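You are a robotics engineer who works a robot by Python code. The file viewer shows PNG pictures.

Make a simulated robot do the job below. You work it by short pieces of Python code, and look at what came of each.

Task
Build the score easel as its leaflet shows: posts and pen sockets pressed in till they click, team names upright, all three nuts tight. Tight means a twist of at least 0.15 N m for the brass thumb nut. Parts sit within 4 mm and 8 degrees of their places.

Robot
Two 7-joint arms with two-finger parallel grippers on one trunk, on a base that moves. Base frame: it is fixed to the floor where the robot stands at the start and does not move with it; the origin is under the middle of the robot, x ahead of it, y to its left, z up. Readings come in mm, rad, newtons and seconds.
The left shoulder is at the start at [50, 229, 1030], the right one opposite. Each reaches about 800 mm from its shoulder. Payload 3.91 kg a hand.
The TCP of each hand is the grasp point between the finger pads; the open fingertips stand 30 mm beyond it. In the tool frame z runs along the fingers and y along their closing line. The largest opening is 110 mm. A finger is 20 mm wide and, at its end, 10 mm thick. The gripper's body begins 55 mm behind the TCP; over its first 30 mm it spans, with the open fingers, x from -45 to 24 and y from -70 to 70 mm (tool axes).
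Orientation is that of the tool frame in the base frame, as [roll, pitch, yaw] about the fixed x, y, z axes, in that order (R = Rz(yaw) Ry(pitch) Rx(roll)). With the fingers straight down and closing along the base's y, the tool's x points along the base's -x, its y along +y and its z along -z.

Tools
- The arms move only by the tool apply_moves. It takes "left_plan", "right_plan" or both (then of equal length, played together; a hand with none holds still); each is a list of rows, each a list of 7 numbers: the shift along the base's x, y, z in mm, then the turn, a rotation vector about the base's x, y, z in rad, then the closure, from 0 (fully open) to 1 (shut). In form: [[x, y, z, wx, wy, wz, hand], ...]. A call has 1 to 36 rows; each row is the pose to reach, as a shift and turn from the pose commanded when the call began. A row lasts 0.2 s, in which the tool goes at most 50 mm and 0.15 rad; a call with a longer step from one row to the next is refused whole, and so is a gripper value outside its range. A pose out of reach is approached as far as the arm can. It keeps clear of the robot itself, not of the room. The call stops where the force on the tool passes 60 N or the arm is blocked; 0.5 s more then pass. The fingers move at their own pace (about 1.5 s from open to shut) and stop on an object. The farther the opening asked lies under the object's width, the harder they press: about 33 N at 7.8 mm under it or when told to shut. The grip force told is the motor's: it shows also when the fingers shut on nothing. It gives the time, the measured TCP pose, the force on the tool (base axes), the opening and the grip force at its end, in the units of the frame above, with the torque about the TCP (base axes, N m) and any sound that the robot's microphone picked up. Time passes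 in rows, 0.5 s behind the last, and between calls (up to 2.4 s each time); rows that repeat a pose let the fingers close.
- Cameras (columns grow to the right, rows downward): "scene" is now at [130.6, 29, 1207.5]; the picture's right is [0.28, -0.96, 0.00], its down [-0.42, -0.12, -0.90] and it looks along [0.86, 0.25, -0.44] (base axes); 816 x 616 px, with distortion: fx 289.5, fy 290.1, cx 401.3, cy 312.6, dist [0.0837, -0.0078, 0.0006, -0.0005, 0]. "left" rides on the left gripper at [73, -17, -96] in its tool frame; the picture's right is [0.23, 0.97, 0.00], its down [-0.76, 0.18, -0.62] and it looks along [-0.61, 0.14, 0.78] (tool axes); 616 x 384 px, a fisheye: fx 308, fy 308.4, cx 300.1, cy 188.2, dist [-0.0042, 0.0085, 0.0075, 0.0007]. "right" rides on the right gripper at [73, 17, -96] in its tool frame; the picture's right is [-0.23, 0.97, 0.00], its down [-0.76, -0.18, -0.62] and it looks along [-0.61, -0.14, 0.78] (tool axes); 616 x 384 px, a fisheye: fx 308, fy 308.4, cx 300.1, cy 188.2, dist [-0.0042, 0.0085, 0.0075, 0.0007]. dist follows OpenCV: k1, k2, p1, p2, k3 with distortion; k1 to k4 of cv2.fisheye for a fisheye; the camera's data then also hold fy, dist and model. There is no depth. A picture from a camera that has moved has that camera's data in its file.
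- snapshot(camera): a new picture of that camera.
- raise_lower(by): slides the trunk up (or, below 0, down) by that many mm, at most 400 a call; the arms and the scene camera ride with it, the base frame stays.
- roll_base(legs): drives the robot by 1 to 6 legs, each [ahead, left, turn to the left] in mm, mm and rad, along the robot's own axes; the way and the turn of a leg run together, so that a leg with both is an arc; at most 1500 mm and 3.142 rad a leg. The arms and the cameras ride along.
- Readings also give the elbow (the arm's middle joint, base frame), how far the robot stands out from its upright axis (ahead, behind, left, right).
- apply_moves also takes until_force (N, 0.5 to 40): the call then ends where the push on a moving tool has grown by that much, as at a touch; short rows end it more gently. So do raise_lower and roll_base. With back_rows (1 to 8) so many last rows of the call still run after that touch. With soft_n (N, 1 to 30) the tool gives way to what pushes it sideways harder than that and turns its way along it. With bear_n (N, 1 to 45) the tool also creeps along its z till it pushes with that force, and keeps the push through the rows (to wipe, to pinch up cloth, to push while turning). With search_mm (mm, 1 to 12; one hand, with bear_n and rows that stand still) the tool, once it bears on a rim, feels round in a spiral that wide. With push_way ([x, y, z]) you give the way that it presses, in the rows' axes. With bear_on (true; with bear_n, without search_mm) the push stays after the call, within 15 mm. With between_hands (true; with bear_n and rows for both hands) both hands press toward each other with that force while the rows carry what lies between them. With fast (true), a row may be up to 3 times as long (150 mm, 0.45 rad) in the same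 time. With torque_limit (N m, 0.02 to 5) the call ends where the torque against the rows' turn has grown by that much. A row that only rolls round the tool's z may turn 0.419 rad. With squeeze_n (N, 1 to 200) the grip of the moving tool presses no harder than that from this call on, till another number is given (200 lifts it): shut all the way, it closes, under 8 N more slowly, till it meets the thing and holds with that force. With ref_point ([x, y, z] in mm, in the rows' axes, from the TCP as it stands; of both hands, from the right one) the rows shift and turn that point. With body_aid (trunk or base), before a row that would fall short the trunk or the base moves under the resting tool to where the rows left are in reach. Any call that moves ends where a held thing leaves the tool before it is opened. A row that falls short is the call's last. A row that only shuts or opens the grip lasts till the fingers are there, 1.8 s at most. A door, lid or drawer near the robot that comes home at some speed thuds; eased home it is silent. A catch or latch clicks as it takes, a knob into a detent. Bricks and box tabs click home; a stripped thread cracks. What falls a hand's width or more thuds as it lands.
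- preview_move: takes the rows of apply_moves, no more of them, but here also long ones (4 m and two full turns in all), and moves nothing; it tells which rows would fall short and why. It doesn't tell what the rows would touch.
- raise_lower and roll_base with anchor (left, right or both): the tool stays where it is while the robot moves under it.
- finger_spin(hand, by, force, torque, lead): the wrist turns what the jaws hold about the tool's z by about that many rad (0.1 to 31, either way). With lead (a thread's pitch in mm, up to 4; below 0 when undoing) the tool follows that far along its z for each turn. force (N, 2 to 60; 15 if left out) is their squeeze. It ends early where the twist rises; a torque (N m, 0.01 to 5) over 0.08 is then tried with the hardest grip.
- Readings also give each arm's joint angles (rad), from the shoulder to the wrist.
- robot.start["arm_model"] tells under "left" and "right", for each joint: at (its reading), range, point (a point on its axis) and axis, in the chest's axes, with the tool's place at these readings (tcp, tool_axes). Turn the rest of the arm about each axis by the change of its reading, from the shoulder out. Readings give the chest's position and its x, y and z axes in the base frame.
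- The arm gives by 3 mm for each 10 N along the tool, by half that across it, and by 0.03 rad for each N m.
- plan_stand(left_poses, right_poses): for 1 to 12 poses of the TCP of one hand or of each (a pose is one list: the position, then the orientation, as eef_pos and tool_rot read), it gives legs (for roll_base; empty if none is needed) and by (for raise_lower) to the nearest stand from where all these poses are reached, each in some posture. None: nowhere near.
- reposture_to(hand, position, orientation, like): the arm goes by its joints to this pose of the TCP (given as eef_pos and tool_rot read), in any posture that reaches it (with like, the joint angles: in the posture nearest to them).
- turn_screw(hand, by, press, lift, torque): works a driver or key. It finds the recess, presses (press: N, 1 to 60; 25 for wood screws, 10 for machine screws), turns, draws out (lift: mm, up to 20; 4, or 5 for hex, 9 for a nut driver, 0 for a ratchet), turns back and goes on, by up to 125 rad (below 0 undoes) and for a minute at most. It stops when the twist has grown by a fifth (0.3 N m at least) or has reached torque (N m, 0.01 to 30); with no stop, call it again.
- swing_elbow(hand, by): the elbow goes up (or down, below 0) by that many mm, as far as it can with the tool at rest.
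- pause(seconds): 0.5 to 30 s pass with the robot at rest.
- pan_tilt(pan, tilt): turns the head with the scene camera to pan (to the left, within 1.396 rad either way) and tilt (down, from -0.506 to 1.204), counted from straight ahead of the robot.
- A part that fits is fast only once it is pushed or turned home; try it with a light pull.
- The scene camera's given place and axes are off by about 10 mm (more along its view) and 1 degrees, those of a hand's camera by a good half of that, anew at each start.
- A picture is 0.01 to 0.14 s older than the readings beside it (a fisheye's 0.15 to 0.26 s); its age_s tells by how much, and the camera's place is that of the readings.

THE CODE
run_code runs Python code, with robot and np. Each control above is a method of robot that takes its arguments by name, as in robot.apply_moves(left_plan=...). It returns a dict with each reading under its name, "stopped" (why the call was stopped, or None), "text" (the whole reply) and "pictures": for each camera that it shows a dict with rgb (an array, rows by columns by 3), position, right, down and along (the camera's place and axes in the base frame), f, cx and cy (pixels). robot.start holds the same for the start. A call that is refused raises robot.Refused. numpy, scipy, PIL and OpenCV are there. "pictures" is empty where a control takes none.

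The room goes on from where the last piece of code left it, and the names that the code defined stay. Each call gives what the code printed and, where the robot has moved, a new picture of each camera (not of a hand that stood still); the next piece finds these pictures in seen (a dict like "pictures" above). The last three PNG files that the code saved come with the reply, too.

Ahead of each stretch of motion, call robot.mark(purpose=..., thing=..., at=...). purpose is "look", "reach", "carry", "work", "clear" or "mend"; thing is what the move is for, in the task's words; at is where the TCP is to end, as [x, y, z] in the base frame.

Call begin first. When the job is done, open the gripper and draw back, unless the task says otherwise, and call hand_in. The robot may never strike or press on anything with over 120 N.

Request:
begin()

```text
The code runs in /workdir/runs/start0.
t: 0.0
left_eef_pos: [388.6, 400.6, 1023.0]
left_tool_rot: [-3.141, 0.001, 3.142]
left_ft_force: [-0.7, -0.2, -0.1]
left_torque: [0.0, -0.02, 0.02]
left_opening: 110.2
left_gripper_force: 0.0
left_joint angles: [2.068, 1.276, -1.571, 1.749, 1.813, -2.011, 0.527]
left_elbow: [148.0, 520.3, 1080.2]
right_eef_pos: [416.6, -10.2, 1033.5]
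right_tool_rot: [-3.141, -0.001, -3.141]
right_ft_force: [0.5, 0.1, 0.8]
right_torque: [0.0, 0.0, -0.01]
right_opening: 110.0
right_gripper_force: 0.0
right_joint angles: [1.908, 0.25, -1.379, 1.527, -1.243, 1.848, -1.785]
right_elbow: [336.6, -288.0, 1135.1]
trunk travel left (down, up): [-250.0, 253.0]
robot x, y, heading: [-0.3, 0.7, 0.0]
stands out: [461.0, 295.0, 579.0, 348.0]
chest position: [0.6, 0.1, 1029.9]
chest axes: [[1.0, 0.0, 0.0], [0.0, 1.0, 0.0], [0.0, 0.0, 1.0]]
head pan, tilt: [0.279, 0.456]
at 0 s; pictures: scene, right, left
```

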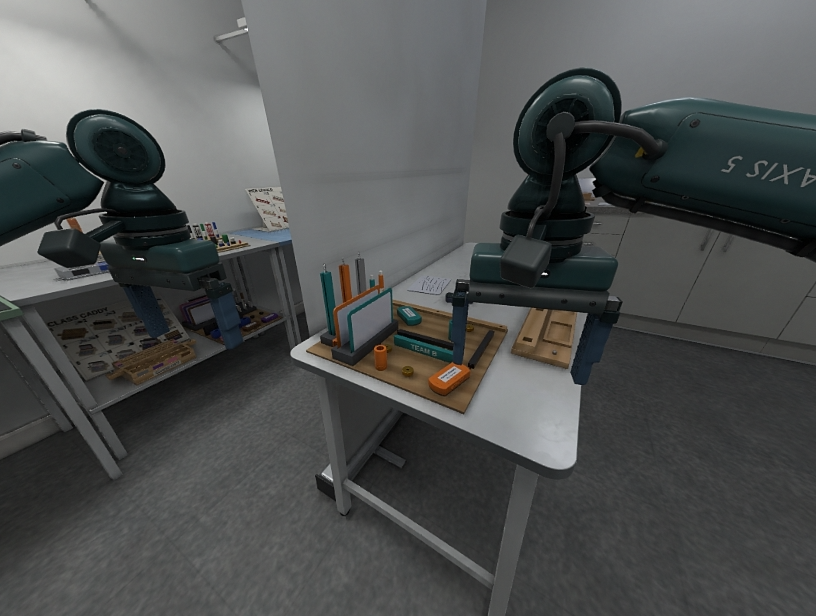

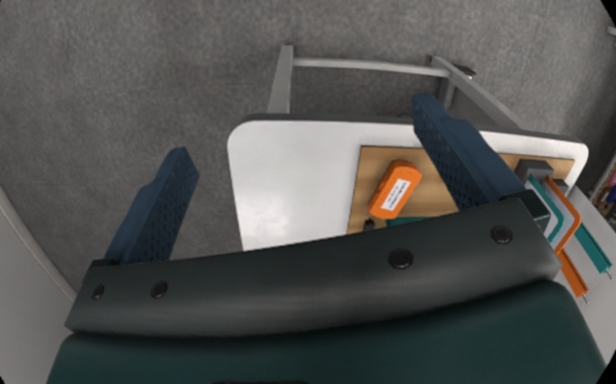

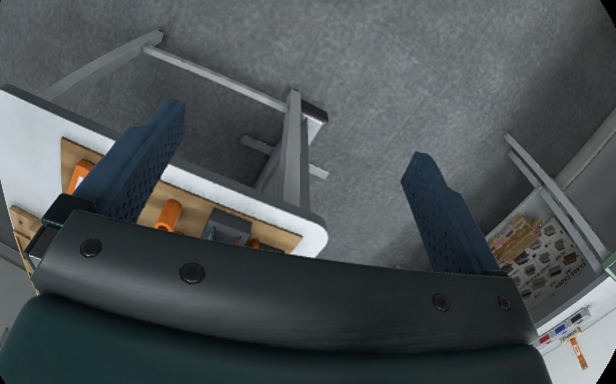

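```python
import numpy as np, cv2
from PIL import Image
print(robot.start.keys())
for k,v in robot.start['pictures'].items():
    print(k, {a:(b if a!='rgb' else b.shape) for a,b in v.items()})
print(robot.start['arm_model'])
def crop(p, x0,y0,x1,y1, s=4, name='c.png'):
    im = p['rgb'] if isinstance(p,dict) else p
    c = cv2.resize(im[y0:y1,x0:x1], None, fx=s, fy=s, interpolation=cv2.INTER_CUBIC)
    Image.fromarray(c).save(name)
S0=robot.start['pictures']['scene']
crop(S0, 280,230,620,430,4,'a.png')
import os; print(os.listdir('.'))
```

```text
dict_keys(['stopped', 'text', 't', 'left_eef_pos', 'left_tool_rot', 'left_ft_force', 'left_torque', 'left_opening', 'left_gripper_force', 'left_joint angles', 'left_elbow', 'right_eef_pos', 'right_tool_rot', 'right_ft_force', 'right_torque', 'right_opening', 'right_gripper_force', 'right_joint angles', 'right_elbow', 'trunk travel left (down, up)', 'robot x, y, heading', 'stands out', 'chest position', 'chest axes', 'head pan, tilt', 'pictures', 'arm_model'])
scene {'position': array([ 130.6,   29. , 1207.5]), 'right': array([ 0.2756, -0.9613,  0.    ]), 'down': array([-0.4232, -0.1213, -0.8979]), 'along': array([ 0.8631,  0.2475, -0.4402]), 'f': 289.5, 'cx': 401.3, 'cy': 312.6, 'fy': 290.1, 'dist': array([ 0.0837, -0.0078,  0.0006, -0.0005,  0.    ]), 'model': 'radial', 'age_s': 0.102, 'rgb': (616, 816, 3)}
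right {'position': array([ 345.3,    6.6, 1128.5]), 'right': array([ 2.291e-01,  9.734e-01, -4.000e-04]), 'down': array([ 0.7605, -0.1788,  0.6243]), 'along': array([ 0.6076, -0.1434, -0.7811]), 'f': 308.0, 'cx': 300.1, 'cy': 188.2, 'fy': 308.4, 'dist': array([-0.0042,  0.0085,  0.0075,  0.0007]), 'model': 'fisheye', 'age_s': 0.167, 'rgb': (384, 616, 3)}
left {'position': array([ 315.9,  384.5, 1119.1]), 'right': array([-2.263e-01,  9.741e-01,  3.000e-04]), 'down': array([0.7621, 0.1769, 0.6228]), 'along': array([ 0.6066,  0.1411, -0.7823]), 'f': 308.0, 'cx': 300.1, 'cy': 188.2, 'fy': 308.4, 'dist': array([-0.0042,  0.0085,  0.0075,  0.0007]), 'model': 'fisheye', 'age_s': 0.219, 'rgb': (384, 616, 3)}
{'left': {'at': [2.06856, 1.27671, -1.5708, 1.74917, 1.81357, -2.00992, 0.52709], 'range': [[-1.15192, 2.96706], [-0.40143, 2.56563], [-2.56563, 2.56563], [0.03491, 2.51327], [-2.86234, 2.86234], [-2.00713, 2.00713], [-3.00197, 3.00197]], 'point': [[50.0, 164.6, 0.0], [50.0, 229.0, 0.0], [73.7, 318.0, 12.9], [145.8, 519.9, 52.0], [228.9, 494.0, 97.2], [388.5, 401.2, 183.9], [388.5, 401.2, 128.9]], 'axis': [[0.0, -1.0, 0.0], [-0.4774, 0.0, 0.8787], [-0.2547, -0.9571, -0.1384], [0.4774, 0.0, -0.8787], [-0.7824, 0.4551, -0.4251], [-0.5029, -0.8644, 0.0003], [0.0002, 0.0002, 1.0]], 'slides': [False, False, False, False, False, False, False], 'tcp': [388.5, 401.1, -6.1], 'tool_axes': [[-1.0, -0.0002, 0.0002], [-0.0002, 1.0, -0.0002], [-0.0002, -0.0002, -1.0]]}, 'right': {'at': [1.90852, 0.24976, -1.37951, 1.52769, -1.24302, 1.84761, -1.78565], 'range': [[-1.15192, 2.96706], [-0.40143, 2.56563], [-2.56563, 2.56563], [0.03491, 2.51327], [-2.86234, 2.86234], [-2.00713, 2.00713], [-3.00197, 3.00197]], 'point': [[50.0, -164.6, 0.0], [50.0, -229.0, 0.0], [135.0, -252.0, 29.9], [336.7,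 -286.6, 104.7], [374.6, -202.1, 137.2], [416.4, -10.4, 192.9], [416.4, -10.4, 137.9]], 'axis': [[0.0, -1.0, 0.0], [0.3313, 0.0, -0.9435], [0.9143, -0.2471, 0.321], [-0.3696, -0.1843, 0.9107], [0.2051, 0.9398, 0.2734], [-0.977, 0.2132, 0.0001], [-0.0001, 0.0001, -1.0]], 'slides': [False, False, False, False, False, False, False], 'tcp': [416.4, -10.4, 2.9], 'tool_axes': [[-1.0, 0.0, 0.0001], [0.0, 1.0, 0.0001], [-0.0001, 0.0001, -1.0]]}}
['now.json', '.link', '.new', 'a.png', '.mark', '.shown', 'printed.txt', 'pics']
at 0 s; pictures: a.png
```

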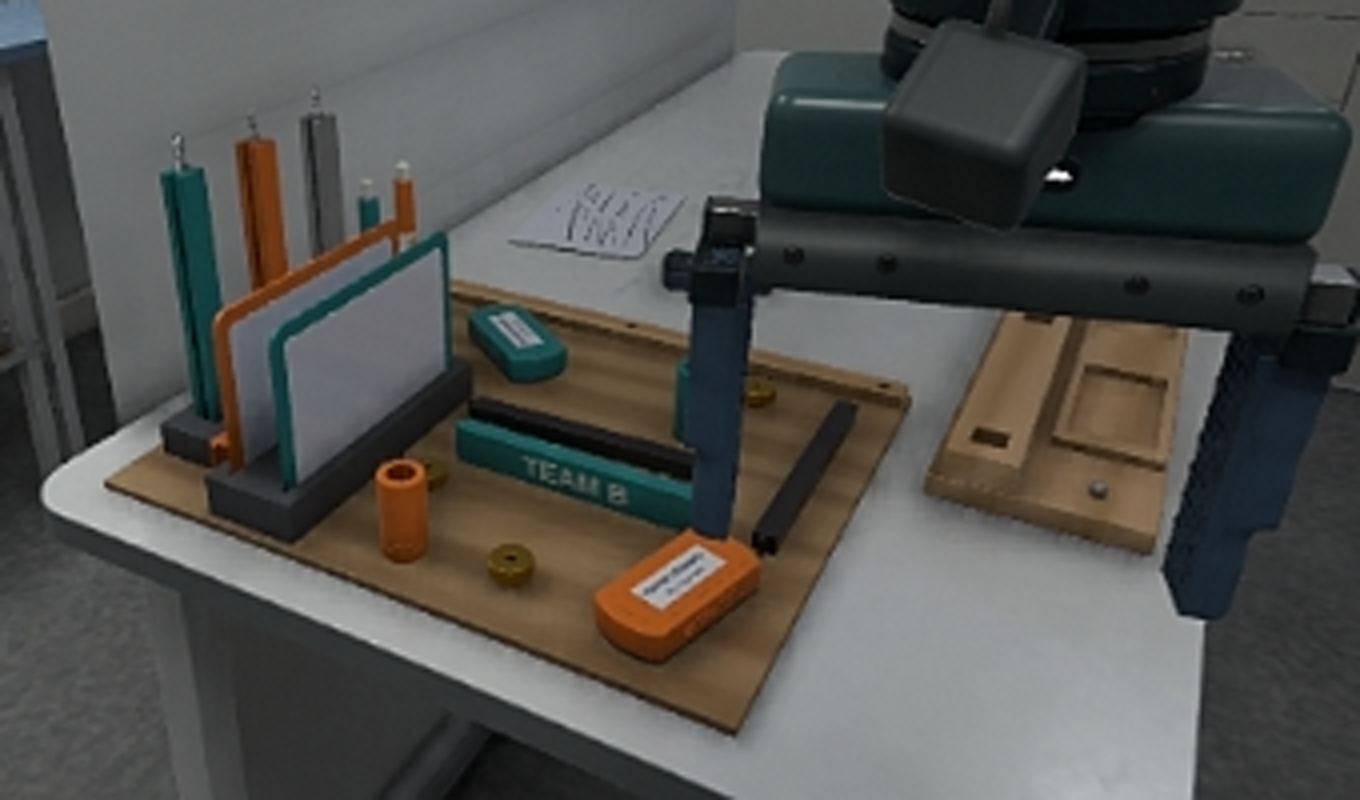

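```python
from scipy.spatial.transform import Rotation as Rot
def K(p): return np.array([[p['f'],0,p['cx']],[0,p['fy'],p['cy']],[0,0,1.]])
def RC(p): return np.array([p['right'],p['down'],p['along']]).T
def ray(p,u,v):
    pt=np.array([[[u,v]]],float)
    if p['model']=='fisheye':
        x=(u-p['cx'])/p['f']; y=(v-p['cy'])/p['fy']; td=np.hypot(x,y); k=p['dist']; t=td
        for _ in range(20):
            f=t*(1+k[0]*t**2+k[1]*t**4+k[2]*t**6+k[3]*t**8)-td
            t-=f/(1+3*k[0]*t**2+5*k[1]*t**4+7*k[2]*t**6+9*k[3]*t**8)
        d=np.array([np.sin(t)*x/max(td,1e-9),np.sin(t)*y/max(td,1e-9),np.cos(t)])
    else:
        q=cv2.undistortPointsIter(pt,K(p),np.array(p['dist']),None,None,(3,100,1e-9))[0,0]
        d=np.array([q[0],q[1],1.])
    d=RC(p)@d
    return d/np.linalg.norm(d)
def proj(p,X):
    X=np.atleast_2d(np.array(X,float)); c=(X-p['position'])@RC(p)
    if p['model']=='fisheye':
        r=np.hypot(c[:,0],c[:,1]); t=np.arctan2(r,c[:,2]); k=p['dist']
        td=t*(1+k[0]*t**2+k[1]*t**4+k[2]*t**6+k[3]*t**8)
        uv=np.c_[p['cx']+p['f']*td*c[:,0]/np.maximum(r,1e-9),p['cy']+p['fy']*td*c[:,1]/np.maximum(r,1e-9)]
    else:
        x=c[:,0]/c[:,2]; y=c[:,1]/c[:,2]; k1,k2,p1,p2,k3=p['dist']; r2=x*x+y*y
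        g=1+k1*r2+k2*r2**2+k3*r2**3
        uv=np.c_[p['cx']+p['f']*(x*g+2*p1*x*y+p2*(r2+2*x*x)),p['cy']+p['fy']*(y*g+p1*(r2+2*y*y)+2*p2*x*y)]
    return uv if len(uv)>1 else uv[0]
def onz(p,u,v,z):
    d=ray(p,u,v); return p['position']+d*(z-p['position'][2])/d[2]
def tri(*obs):
    A=np.zeros((3,3)); b=np.zeros(3)
    for p,u,v in obs:
        d=ray(p,u,v); M=np.eye(3)-np.outer(d,d); A+=M; b+=M@p['position']
    X=np.linalg.solve(A,b)
    return X,[np.round(proj(p,X)-[u,v],1) for p,u,v in obs]
np.set_printoptions(precision=2,suppress=True,linewidth=150)
R0=robot.start['pictures']['right']; L0=robot.start['pictures']['left']
print(tri((S0,464,413),(R0,361,146),(L0,62,137)))
print(tri((S0,306,351),(R0,574,159),(L0,302,236)))
for uv in [(464,413),(306,351),(507,328),(511,353),(567,368),(575,470),(291,353),(466,243),(430,285),(580,385)]:
    print(uv,onz(S0,*uv,800))
```

```text
(array([587.56,  36.45, 754.8 ]), [array([-4.2,  4.4]), array([-1.9,  4.3]), array([-2.7,  2.2])])
(array([696.84, 471.54, 757.67]), [array([-3.8,  2.4]), array([-0.3,  4.9]), array([-2.8, -0.9])])
(464, 413) [554.93  29.33 800.  ]
(306, 351) [655.16 426.96 800.  ]
(507, 328) [917.09 -59.8  800.  ]
(511, 353) [787.21 -64.18 800.  ]
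(567, 368) [ 760.49 -179.57  800.  ]
(575, 470) [ 491.66 -135.94  800.  ]
(291, 353) [637.89 457.19 800.  ]
(466, 243) [1974.68  142.79  800.  ]
(430, 285) [1199.19  217.14  800.  ]
(580, 385) [ 704.85 -192.05  800.  ]
at 0 s; pictures: none, as the robot has not moved
```

```python
robot.mark(purpose="look", thing="leaflet and room", at=[416.6,-10.2,1033.5])
r=robot.pan_tilt(pan=-0.6,tilt=0.55)
print(r['text'])
S1=robot.snapshot(camera='scene')
print(S1.keys())
```

```text
t: 1.6
left_eef_pos: [388.6, 400.6, 1023.0]
left_tool_rot: [-3.141, 0.001, 3.142]
left_ft_force: [0.4, 0.3, 0.3]
left_torque: [-0.02, -0.01, 0.01]
left_opening: 110.2
left_gripper_force: 0.0
left_joint angles: [2.068, 1.276, -1.571, 1.749, 1.813, -2.011, 0.527]
left_elbow: [148.0, 520.3, 1080.2]
right_eef_pos: [416.6, -10.2, 1033.5]
right_tool_rot: [-3.141, -0.001, -3.141]
right_ft_force: [0.4, -0.6, 0.0]
right_torque: [-0.01, -0.02, -0.01]
right_opening: 110.0
right_gripper_force: 0.2
right_joint angles: [1.908, 0.25, -1.379, 1.527, -1.243, 1.848, -1.785]
right_elbow: [336.6, -288.0, 1135.1]
trunk travel left (down, up): [-250.0, 253.0]
robot x, y, heading: [-0.3, 0.7, 0.0]
stands out: [461.0, 295.0, 579.0, 348.0]
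chest position: [0.6, 0.1, 1029.9]
chest axes: [[1.0, 0.0, 0.0], [0.0, 1.0, 0.0], [0.0, 0.0, 1.0]]
head pan, tilt: [-0.602, 0.552]
dict_keys(['stopped', 'text', 'taken', 'pictures'])
at 2 s; pictures: scene
```

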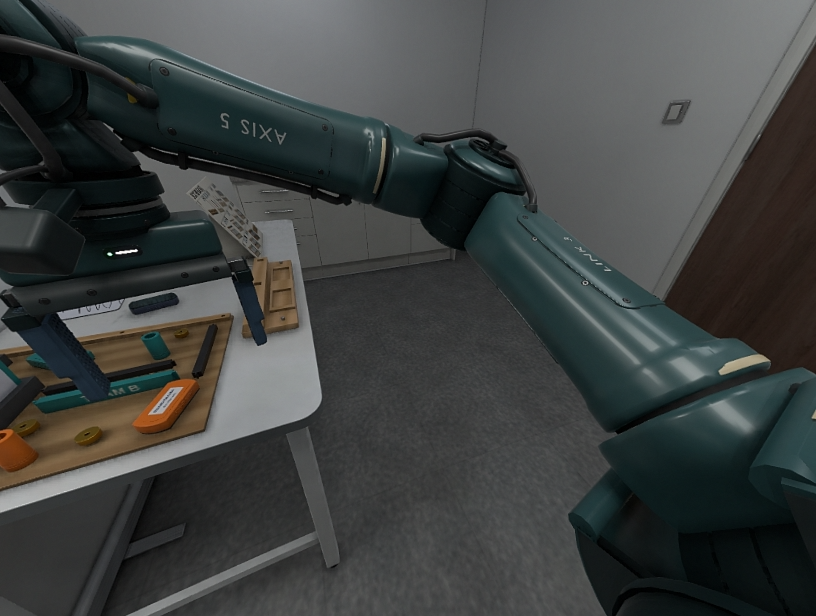

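```python
S1=S1['pictures']['scene']
crop(S1,130,160,350,440,4,'a.png')
print(tri((S0,464,413),(S1,205,430),(R0,361,146),(L0,62,137)))
print(tri((S0,507,329),(S1,232,316)))
print(tri((S0,567,368),(S1,298,327)))
for uv in [(322,403),(294,222),(298,327),(290,262),(205,430),(232,316),(262,255),(0,525)]:
    print(uv,onz(S1,*uv,755))
for uv in [(464,413),(306,351),(507,329),(511,353),(567,368),(575,470),(291,353),(466,243),(430,285),(580,385)]:
    print(uv,onz(S0,*uv,755))
```

```text
(array([589.99,  33.98, 750.65]), [array([-3. ,  5.4]), array([-3.7,  0.3]), array([-3.8,  4.5]), array([-2.1,  2. ])])
(array([964.1 , -66.07, 762.83]), [array([-0.3,  2.7]), array([-1.1, -2.8])])
(array([ 812.74, -197.86,  757.79]), [array([-0.4,  2.9]), array([-0.8, -2.5])])
(322, 403) [ 521.44 -153.27  755.  ]
(294, 222) [1872.79 -519.92  755.  ]
(298, 327) [ 804.02 -196.61  755.  ]
(290, 262) [1278.52 -317.65  755.  ]
(205, 430) [582.34  28.2  755.  ]
(232, 316) [961.03 -66.1  755.  ]
(262, 255) [1417.47 -245.87  755.  ]
(0, 525) [574.27 237.39 755.  ]
(464, 413) [601.79  29.37 755.  ]
(306, 351) [713.09 470.9  755.  ]
(507, 329) [997.15 -69.36 755.  ]
(511, 353) [859.72 -74.47 755.  ]
(567, 368) [ 830.05 -202.6   755.  ]
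(575, 470) [ 531.54 -154.16  755.  ]
(291, 353) [693.91 504.47 755.  ]
(466, 243) [2178.32  155.35  755.  ]
(430, 285) [1317.19  237.92  755.  ]
(580, 385) [ 768.27 -216.46  755.  ]
at 2 s; pictures: a.png
```

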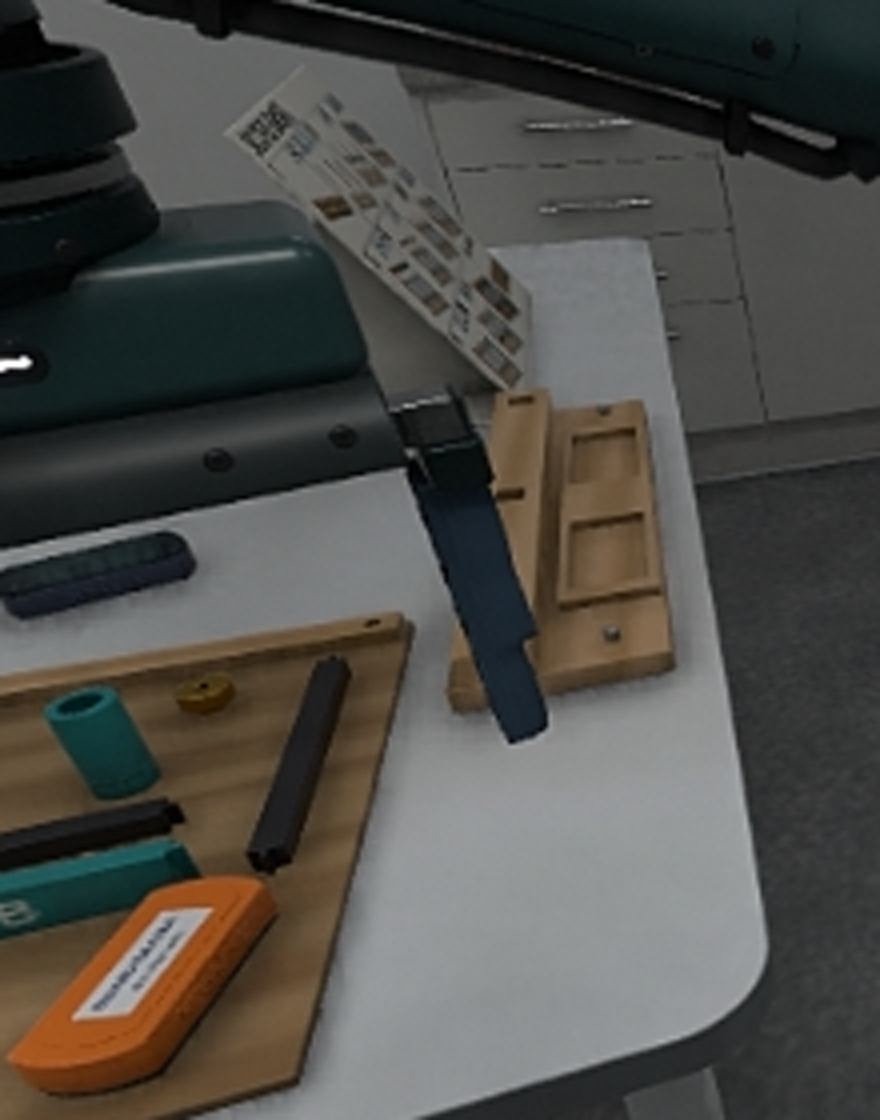

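```python
th=np.radians(-15.0); eu=np.array([np.cos(th),np.sin(th),0]); ev=np.array([-np.sin(th),np.cos(th),0]); ez=np.array([0,0,1.]); C0=np.array([505,-150,0.])
def uvz(X): X=np.array(X)-C0; return np.array([X@eu,X@ev,X[2]])
def W(u,v,z): return C0+u*eu+v*ev+z*ez
for n,uv in [('corner',(455,260)),('cab',(305,281)),('leg',(333,567)),('wall',(580,300))]:
    X=onz(S1,*uv,0); print(n,X,uvz(X))
for n,uv in [('cab',(816,357)),('cab',(620,328)),('leg',(343,515)),('foot',(320,490)),('benchleg',(117,476)),('benchleg',(297,345))]:
    X=onz(S0,*uv,0); print(n,X,uvz(X))
for n,uv,z in [('tray',(464,413),756),('tray',(306,351),756),('tray',(507,329),756),('rack',(353,366),756),('rack',(332,358),756),('rack',(398,330),756),('prack',(321,341),756),('sock',(381,368),756),('nut',(408,374),756),('base',(511,353),752),('base',(567,368),752)]:
    X=onz(S0,*uv,z); print(n,X,uvz(X))
for n,uv,z in [('base',(298,327),752),('base',(290,262),768),('leaf',(258,258),752),('leaf',(263,240),752)]:
    X=onz(S1,*uv,z); print(n,X,uvz(X))
print(uvz([0,0,0]))
```

```text
corner [ 2304.25 -2287.47     0.  ] [ 2291.16 -1598.96     0.  ]
cab [2711.   -732.31    0.  ] [2281.55    8.49    0.  ]
leg [ 573.12 -110.32    0.  ] [55.53 55.96  0.  ]
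wall [ 1050.71 -2491.29     0.  ] [ 1133.09 -2120.27     0.  ]
cab [ 2619.23 -2124.01     0.  ] [ 2553.1  -1359.55     0.  ]
cab [ 2720.26 -1105.17     0.  ] [2386.99 -349.27    0.  ]
leg [739.92 436.87   0.  ] [ 75.02 627.67   0.  ]
foot [800.49 572.09   0.  ] [ 98.53 773.97   0.  ]
benchleg [ 655.08 1434.84    0.  ] [-265.22 1569.68    0.  ]
benchleg [1739.18 1319.52    0.  ] [ 811.78 1738.88    0.  ]
tray [600.75  29.37 756.  ] [ 46.06 198.04 756.  ]
tray [711.8  469.93 756.  ] [ 39.31 652.33 756.  ]
tray [995.24 -69.14 756.  ] [452.61 204.99 756.  ]
rack [683.2  316.37 756.  ] [ 51.42 496.6  756.  ]
rack [700.63 385.03 756.  ] [ 50.49 567.43 756.  ]
rack [893.34 258.55 756.  ] [269.36 495.14 756.  ]
prack [769.35 457.33 756.  ] [ 98.15 655.06 756.  ]
sock [694.66 244.45 756.  ] [ 81.11 430.09 756.  ]
nut [690.26 172.28 756.  ] [ 95.53 359.24 756.  ]
base [864.55 -75.16 752.  ] [327.93 165.35 752.  ]
base [ 834.69 -204.13  752.  ] [332.47  33.04 752.  ]
base [ 808.7  -197.55  752.  ] [305.66  32.67 752.  ]
base [1244.32 -310.02  768.  ] [755.54  36.78 768.  ]
leaf [1398.71 -225.72  752.  ] [882.86 158.17 752.  ]
leaf [1632.59 -298.7   752.  ] [1127.66  148.21  752.  ]
[-526.62   14.19    0.  ]
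at 2 s; pictures: none, as the robot has not moved
```

```python
import pickle
ST=dict(robot.start)
GRIP={'left':0.0,'right':0.0}
def upd(r):
    global ST
    for k,v in r.items():
        if k not in('pictures',): ST[k]=v
    return r
def pos(h): return np.array(ST[h+'_eef_pos'],float)
def rot(h): return Rot.from_euler('xyz',ST[h+'_tool_rot']).as_matrix()
def rpy(R): return Rot.from_matrix(R).as_euler('xyz')
def brief(r,hs=('left','right')):
    print('t',r.get('t'),'stopped:',r.get('stopped'))
    for h in hs:
        if h+'_eef_pos' in r:
            print(' ',h,'pos',np.array(r[h+'_eef_pos']),'uvz',uvz(r[h+'_eef_pos']),'rot',r[h+'_tool_rot'],'F',r[h+'_ft_force'],'T',r[h+'_torque'],'open',r[h+'_opening'],'gf',r[h+'_gripper_force'],'q',r[h+'_joint angles'])
    known=('t:','left_','right_','trunk travel','robot x','stands out','chest','head pan')
    for l in r['text'].split('\n'):
        if not l.startswith(known) and l.strip(): print('  >>',l)
def path_rows(h,wps,vmax=45.,wmax=0.13,n=None,ease=True):
    """wps: list of (pos,R or None,grip or None). Smooth rows through them."""
    p0,R0_=pos(h),rot(h); P=[p0]; Rs=[R0_]; G=[GRIP[h]]
    for w in wps:
        w=list(w)+[None]*(3-len(w))
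        P.append(np.array(w[0],float) if w[0] is not None else P[-1]); Rs.append(w[1] if w[1] is not None else Rs[-1]); G.append(w[2] if w[2] is not None else G[-1])
    cost=[max(np.linalg.norm(P[i+1]-P[i])/vmax,Rot.from_matrix(Rs[i+1]@Rs[i].T).magnitude()/wmax,1e-3) for i in range(len(P)-1)]
    cum=np.r_[0,np.cumsum(cost)]; T=cum[-1]
    def prof(N):
        w=np.ones(N)
        if ease and N>=4: w[0]=0.55; w[-1]=0.4; w[-2]=0.75
        return np.cumsum(w)/w.sum()*T
    if n is None:
        n=max(1,int(np.ceil(T)))
        while np.max(np.diff(np.r_[0,prof(n)]))>1.0: n+=1
    rows=[]
    for s in prof(n):
        i=min(np.searchsorted(cum,s-1e-9,side='left')-1,len(cost)-1); i=max(i,0); a=np.clip((s-cum[i])/cost[i],0,1)
        p=P[i]+a*(P[i+1]-P[i]); R=Rot.from_rotvec(a*Rot.from_matrix(Rs[i+1]@Rs[i].T).as_rotvec()).as_matrix()@Rs[i]
        rows.append([*(p-p0),*Rot.from_matrix(R@R0_.T).as_rotvec(),G[i+1]])
    return [[float(x) for x in r] for r in rows]
PICS=[]
def keep(r,tag=''):
    for k,p in r.get('pictures',{}).items():
        q=dict(p); q['cam']=k; q['tag']=tag; q['t']=ST.get('t')
        if k!='scene': q['tcp']=pos(k); q['R']=rot(k)
        q['base']=ST['robot x, y, heading']; q['pt']=ST['head pan, tilt']
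        PICS.append(q)
def plans(left=None,right=None,**k):
    d={h:w for h,w in(('left',left),('right',right)) if w is not None}
    n=max(len(path_rows(h,w,**k)) for h,w in d.items())
    return {h+'_plan':path_rows(h,w,n=n,**k) for h,w in d.items()}
def prev(left=None,right=None,**k):
    r=robot.preview_move(**plans(left,right,**k)); print(r['text']); return r
def run(pl,quiet=False,**kw):
    r=upd(robot.apply_moves(**pl,**kw))
    for h in('left','right'):
        if h+'_plan' in pl: GRIP[h]=pl[h+'_plan'][-1][6]
    if not quiet: brief(r,[h for h in('left','right') if h+'_plan' in pl])
    return r
def go(left=None,right=None,vmax=45.,wmax=0.13,ease=True,quiet=False,**kw):
    return run(plans(left,right,vmax=vmax,wmax=wmax,ease=ease),quiet=quiet,**kw)
def snap(cam,tag=''):
    r=robot.snapshot(camera=cam); keep(r,tag); return PICS[-1]
upd(r)
prev(left=[([350,330,1080],)],right=[([350,-330,1080],)])
```

```text
every row is in reach
at 2 s; pictures: scene
```

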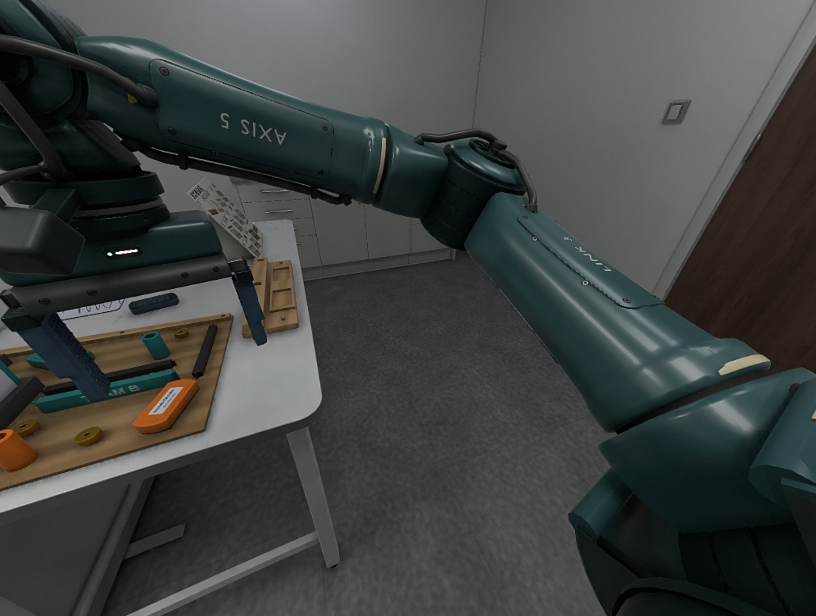

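```python
for k,p in robot.start['pictures'].items():
    q=dict(p); q['cam']=k; q['tag']='start'; PICS.append(q)
q=dict(S1); q['cam']='scene'; q['tag']='S1'; PICS.append(q)
robot.mark(purpose="look", thing="parts on the tray", at=[350,-380,1060])
r=go(right=[([350,-380,1060],)])
r=upd(robot.pan_tilt(pan=0.2,tilt=0.6))
S2=snap('scene','S2')
crop(S2,270,180,610,400,4,'a.png')
```

```text
t 4.0 stopped: None
  right pos [ 350.9 -380.4 1061.1] uvz [ -89.22 -262.43 1061.1 ] rot [3.14, -0.001, -3.141] F [-0.7, 0.7, -0.5] T [-0.01, -0.07, 0.03] open 110.0 gf 0.1 q [2.52, 1.269, -1.946, 1.838, -1.15, 2.011, -2.531]
  >> right joints allow a turn about the tool's z of: [5.585, -0.349]
at 5 s; pictures: scene, right, a.png
```

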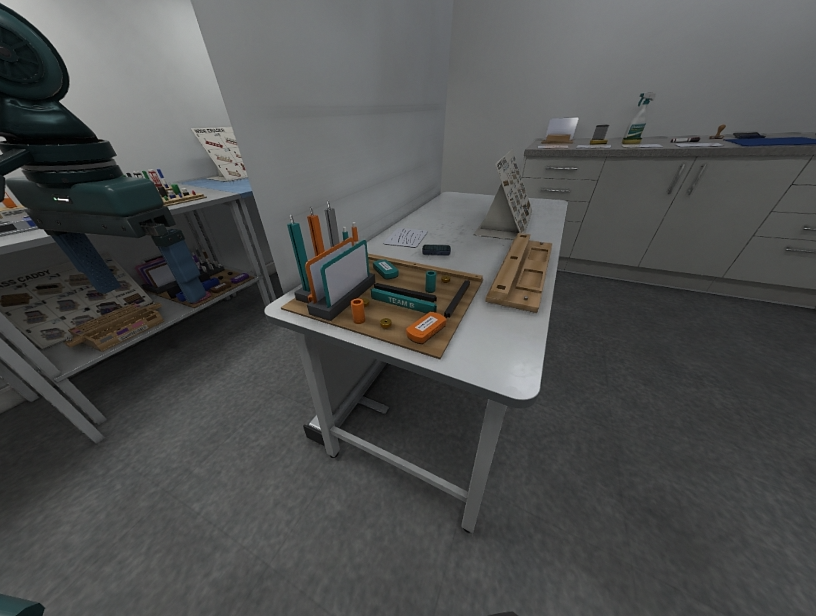

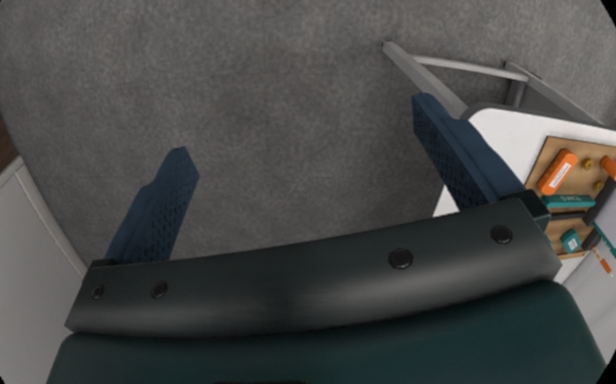

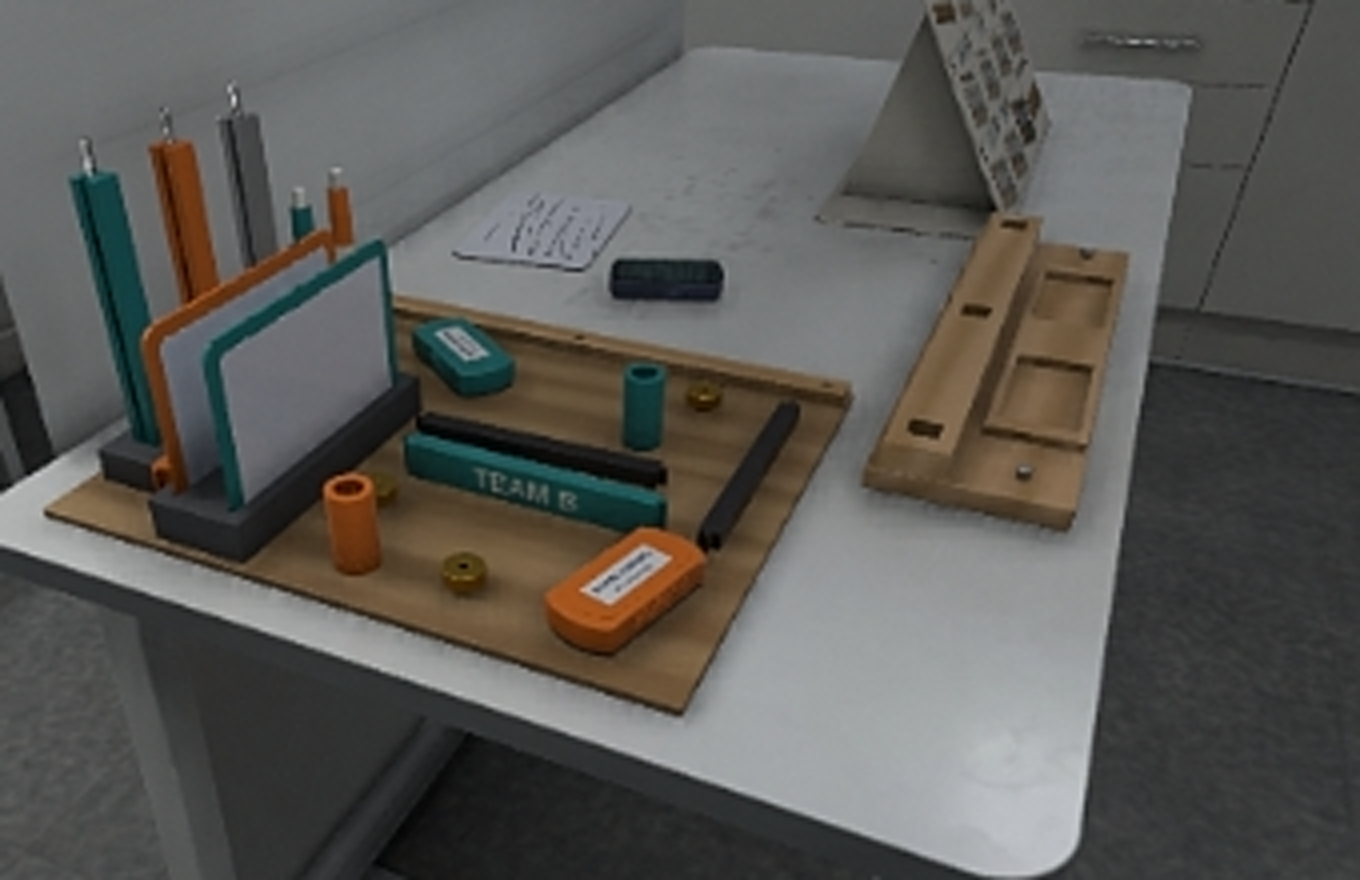

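```python
print([uvz(tri((S2,512,151),(S1,205,177))[0]),uvz(tri((S2,497,164),(S1,187,193))[0]),uvz(tri((S2,522,233),(S1,258,258))[0])])
def leg(a,b):
    # a,b: (x,y,heading) -> constant twist
    d=np.array(b[:2])-np.array(a[:2]); c,s=np.cos(a[2]),np.sin(a[2]); d=np.array([c*d[0]+s*d[1],-s*d[0]+c*d[1]]); t=b[2]-a[2]
    if abs(t)<1e-6: return [float(d[0]),float(d[1]),0.]
    V=np.array([[np.sin(t),-(1-np.cos(t))],[1-np.cos(t),np.sin(t)]])/t
    w=np.linalg.solve(V,d); return [float(w[0]),float(w[1]),float(t)]
def stand(u,v,hd): X=W(u,v,0); return (X[0],X[1],np.radians(hd)+th)
def basepose(): return tuple(ST['robot x, y, heading'])
def showbase():
    b=basepose(); print('base',b,'uv',uvz([b[0],b[1],0])[:2],'hd',np.degrees(b[2]-th),'chest',ST['chest position'],'out',ST['stands out'])
a=basepose(); b=stand(-300,-560,45)
L1=leg(a,b); print(L1)
robot.mark(purpose="look", thing="leaflet", at=list(W(1200,-50,1060)))
r=upd(robot.roll_base(legs=[L1])); brief(r); showbase(); print(b)
```

```text
[array([1085.8 ,  286.46, 1033.15]), array([ 705.79,  268.85, 1035.03]), array([731.65, 140.77, 814.04])]
[-91.77409396739195, -618.3599650897253, 0.5235987755982989]
t 11.4 stopped: None
  left pos [ 205.5  -71.9 1024.5] uvz [-309.51   -2.08 1024.5 ] rot [3.14, 0.0, -2.605] F [1.0, -0.3, 0.1] T [0.02, 0.03, -0.02] open 110.2 gf 0.2 q [2.068, 1.278, -1.571, 1.751, 1.813, -2.009, 0.527]
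  right pos [ 570.4 -763.  1060.4] uvz [ 221.83 -575.19 1060.4 ] rot [-3.141, -0.001, -2.607] F [0.2, 0.1, -0.1] T [0.07, -0.01, 0.0] open 110.0 gf 0.1 q [2.519, 1.267, -1.944, 1.84, -1.152, 2.011, -2.527]
base (76.2, -616.6, 0.539) uv [-293.42 -561.68] hd 45.882425157551374 chest [75.4, -614.5, 1029.6] out [436.0, 295.0, 579.0, 585.0]
(np.float64(70.2835868558679), np.float64(-613.272749191122), np.float64(0.5235987755982989))
at 11 s; pictures: scene, right, left
```

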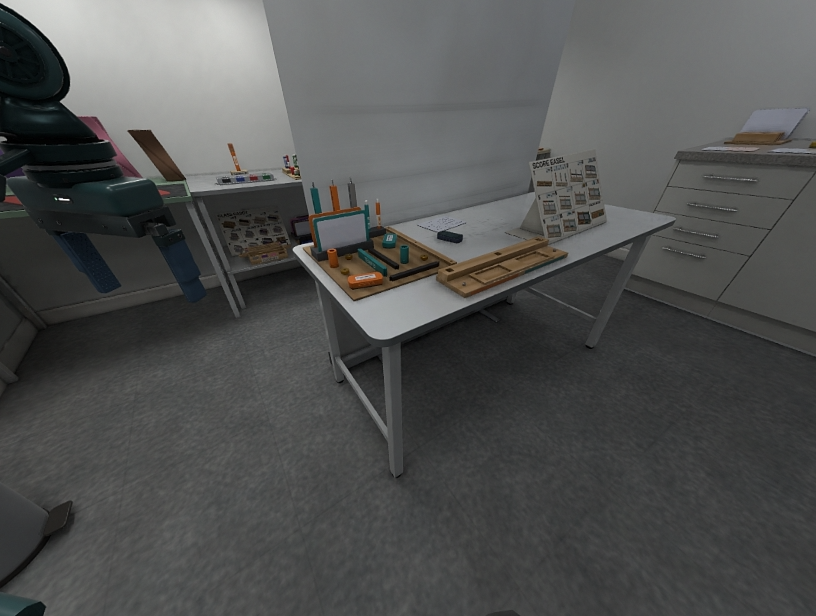

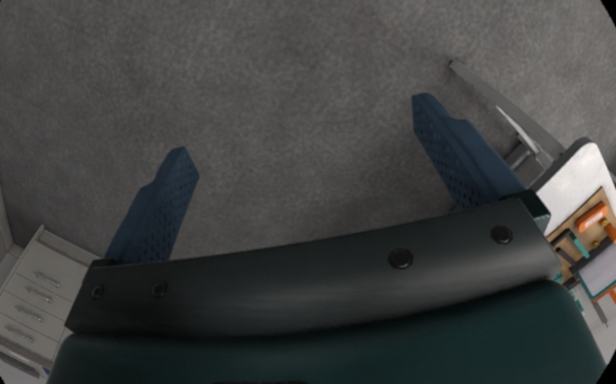

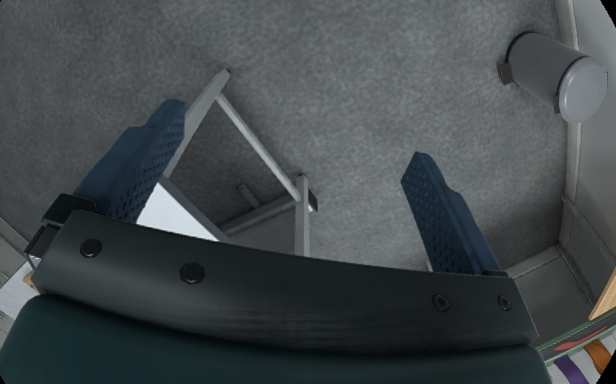

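```python
keep({'pictures':seen},'drive1')
print('bin',uvz(onz(seen['left'],520,70,0)),uvz(onz(seen['left'],530,35,0)),uvz(onz(seen['scene'],55,520,20)))
print('wall',uvz(onz(seen['left'],572,200,0)),uvz(onz(seen['left'],562,20,0)))
a=basepose(); b=stand(620,-340,90)
L1=leg(a,b); print(L1)
r=upd(robot.roll_base(legs=[L1])); brief(r); showbase(); print(b)
r=upd(robot.pan_tilt(pan=-0.3,tilt=0.65))
S3=snap('scene','S3')
```

```text
bin [-1035.44   630.17     0.  ] [-1125.92   495.19     0.  ] [-920.71  586.08   20.  ]
wall [-1380.25  1714.07     0.  ] [-1324.6    489.52     0.  ]
[562.2867865443543, -782.4938170760553, 0.7699969389957472]
t 18.3 stopped: None
  left pos [ 734.4 -159.4 1023.6] uvz [ 224.02   50.29 1023.6 ] rot [3.14, 0.0, -1.866] F [-0.5, -0.3, 0.2] T [0.02, 0.02, 0.02] open 110.2 gf 0.1 q [2.068, 1.278, -1.571, 1.751, 1.813, -2.009, 0.527]
  right pos [1471.2 -422.2 1060.7] uvz [1003.73  -12.85 1060.7 ] rot [3.141, -0.001, -1.865] F [1.0, 0.3, 0.0] T [0.02, -0.02, -0.02] open 110.0 gf 0.1 q [2.519, 1.267, -1.944, 1.84, -1.15, 2.011, -2.527]
  >> cut short: leg 1
base (1006.5, -644.4, 1.276) uv [ 612.37 -347.76] hd 88.10941465869304 chest [1005.3, -646.5, 1030.5] out [436.0, 295.0, 579.0, 585.0]
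(np.float64(1015.8755369643653), np.float64(-638.882588901846), np.float64(1.3089969389957472))
at 20 s; pictures: scene, right, left
```

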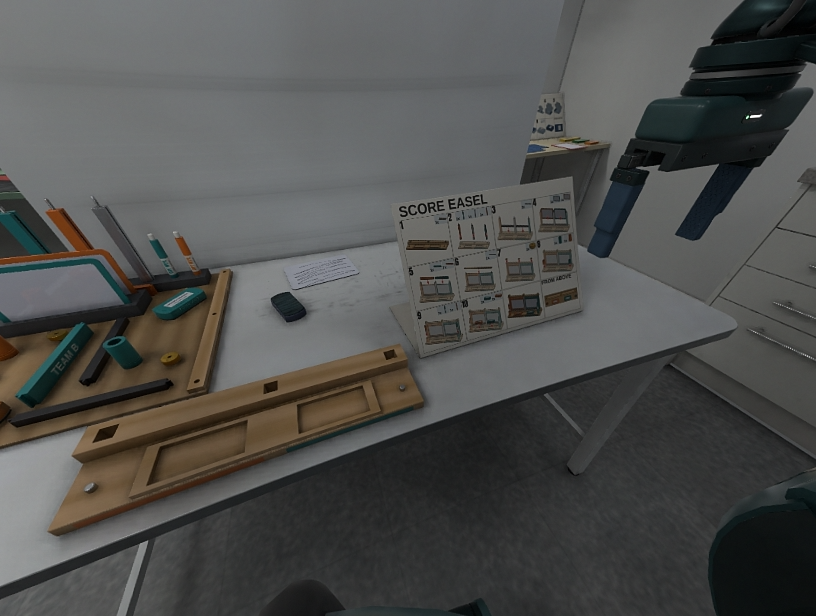

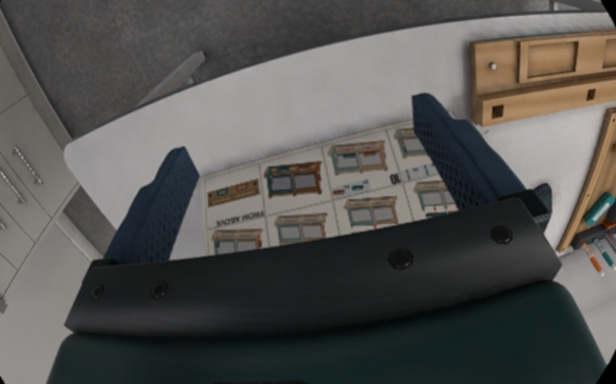

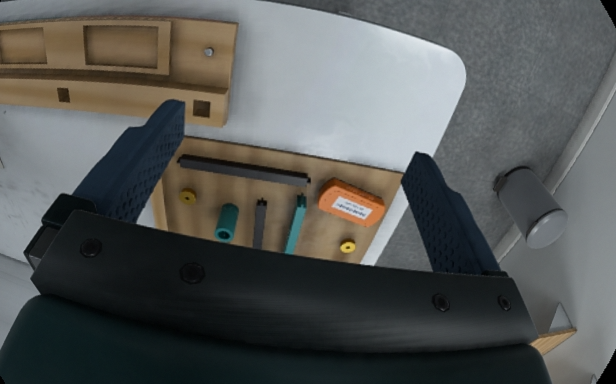

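```python
print(r['text'])
keep({'pictures':{k:seen[k] for k in('left','right')}},'stand1')
def avg(cam,n=6,tag=''):
    ims=[]
    for i in range(n):
        p=robot.snapshot(camera=cam)['pictures'][cam]; ims.append(p['rgb'].astype(float))
    p=dict(p); p['rgb']=np.clip(np.mean(ims,0),0,255).astype(np.uint8); keep({'pictures':{cam:p}},tag); return PICS[-1]
def enh(im,g=None):
    im=im.astype(float); hi=np.percentile(im,99.5); im=np.clip(im/hi,0,1)**(g or 0.8); return (im*255).astype(np.uint8)
def crop(p,x0,y0,x1,y1,s=4,name='a.png',e=True,flip=False,sharp=0.6):
    im=p['rgb'] if isinstance(p,dict) else p
    c=im[y0:y1,x0:x1]
    if e: c=enh(c)
    c=cv2.resize(c,None,fx=s,fy=s,interpolation=cv2.INTER_CUBIC)
    if sharp: c=cv2.addWeighted(c,1+sharp,cv2.GaussianBlur(c,(0,0),s*0.9),-sharp,0)
    if flip: c=c[::-1,::-1]
    Image.fromarray(np.ascontiguousarray(c)).save(name)
S3=avg('scene',8,'S3')
crop(S3,385,170,595,365,6,'a.png')
crop(S3,0,180,260,460,4,'b.png')
```

```text
t: 19.7
left_eef_pos: [734.9, -158.1, 1023.1]
left_tool_rot: [3.14, 0.0, -1.866]
left_ft_force: [0.8, 0.6, 0.8]
left_torque: [0.01, 0.0, 0.02]
left_opening: 110.2
left_gripper_force: 0.0
left_joint angles: [2.068, 1.278, -1.571, 1.751, 1.813, -2.009, 0.527]
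left_elbow: [551.3, -357.1, 1083.7]
right_eef_pos: [1470.1, -422.2, 1059.8]
right_tool_rot: [3.141, 0.001, -1.865]
right_ft_force: [0.1, -0.1, 0.5]
right_torque: [0.0, -0.01, 0.02]
right_opening: 110.0
right_gripper_force: 0.1
right_joint angles: [2.519, 1.267, -1.944, 1.84, -1.152, 2.011, -2.527]
right_elbow: [1538.5, -682.3, 1117.8]
trunk travel left (down, up): [-250.0, 253.0]
robot x, y, heading: [1006.2, -644.4, 1.276]
stands out: [435.0, 295.0, 579.0, 584.0]
chest position: [1003.7, -646.6, 1030.2]
chest axes: [[0.2913, 0.9566, 0.0], [-0.9566, 0.2913, 0.0], [0.0, 0.0, 1.0]]
head pan, tilt: [-0.3, 0.649]
at 20 s; pictures: a.png, b.png
```

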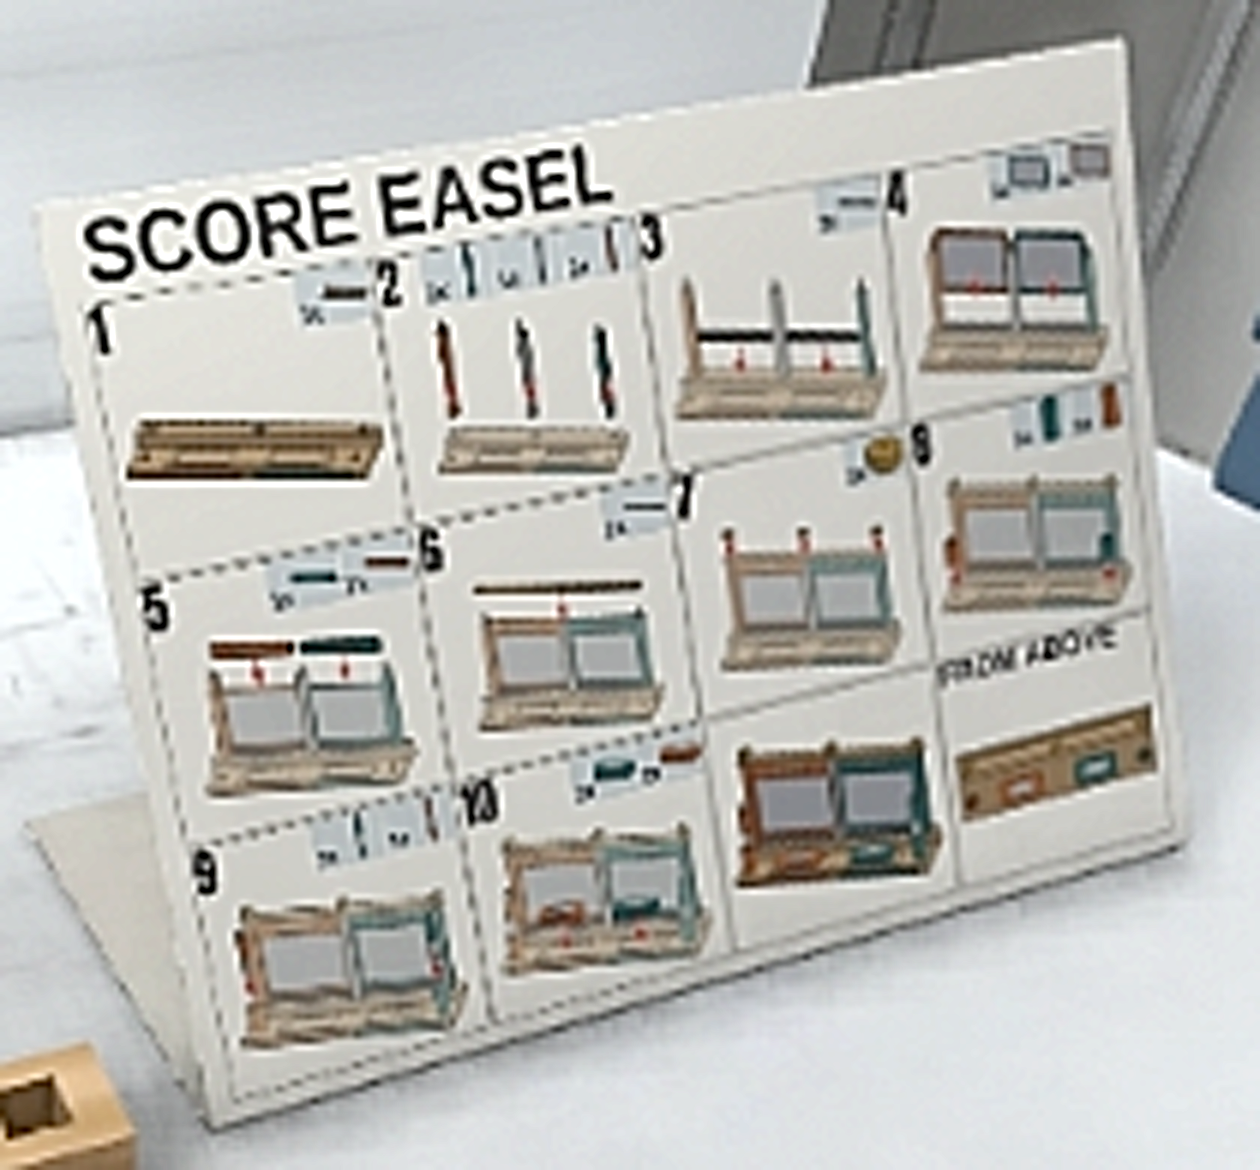

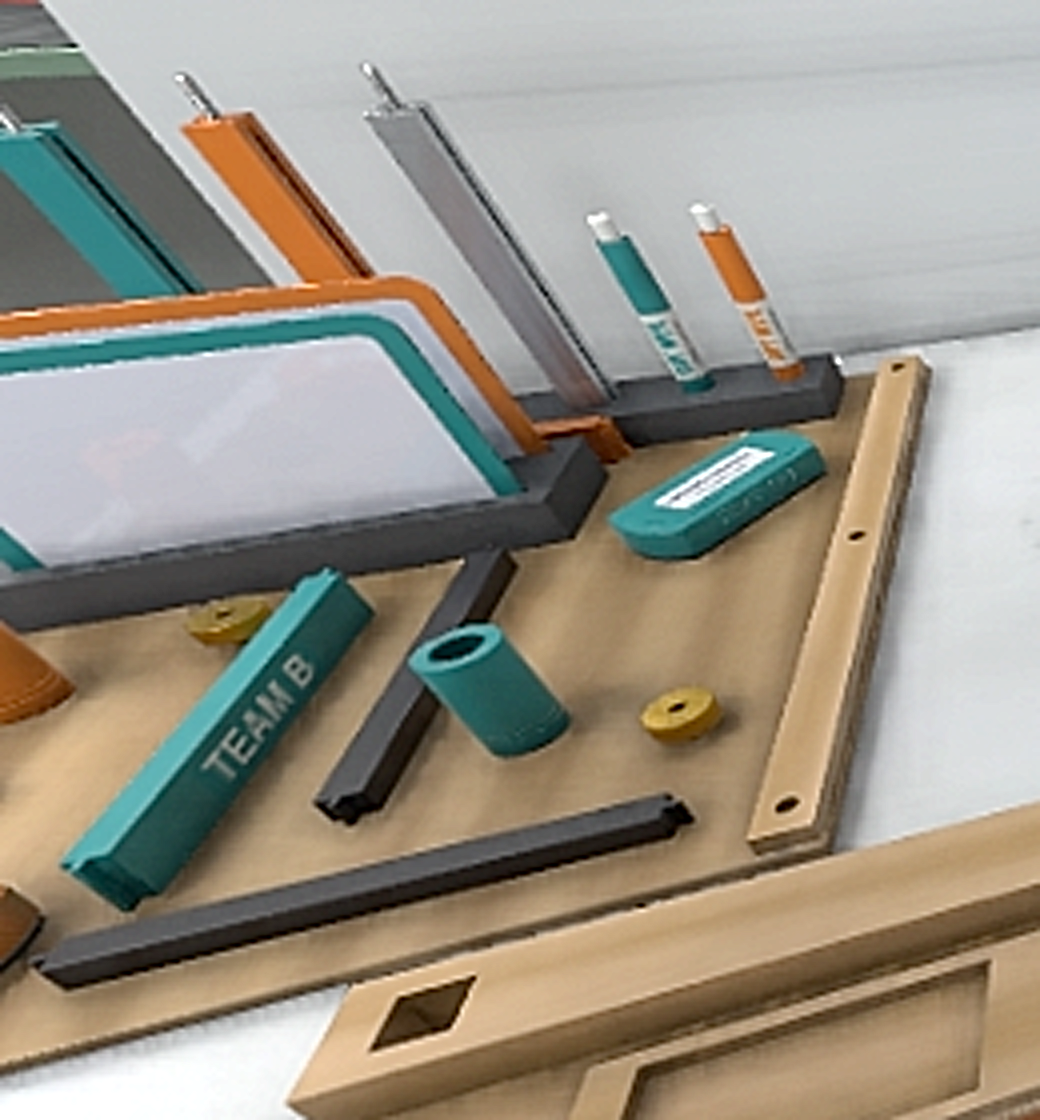

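```python
Ra=avg('right',8,'Ra'); La=avg('left',8,'La')
crop(Ra,190,115,460,265,5,'a.png',flip=True)
crop(La,0,0,420,270,3,'b.png',flip=True)
crop(S3,410,250,590,360,8,'c.png')
```

```text
at 20 s; pictures: a.png, b.png, c.png
```

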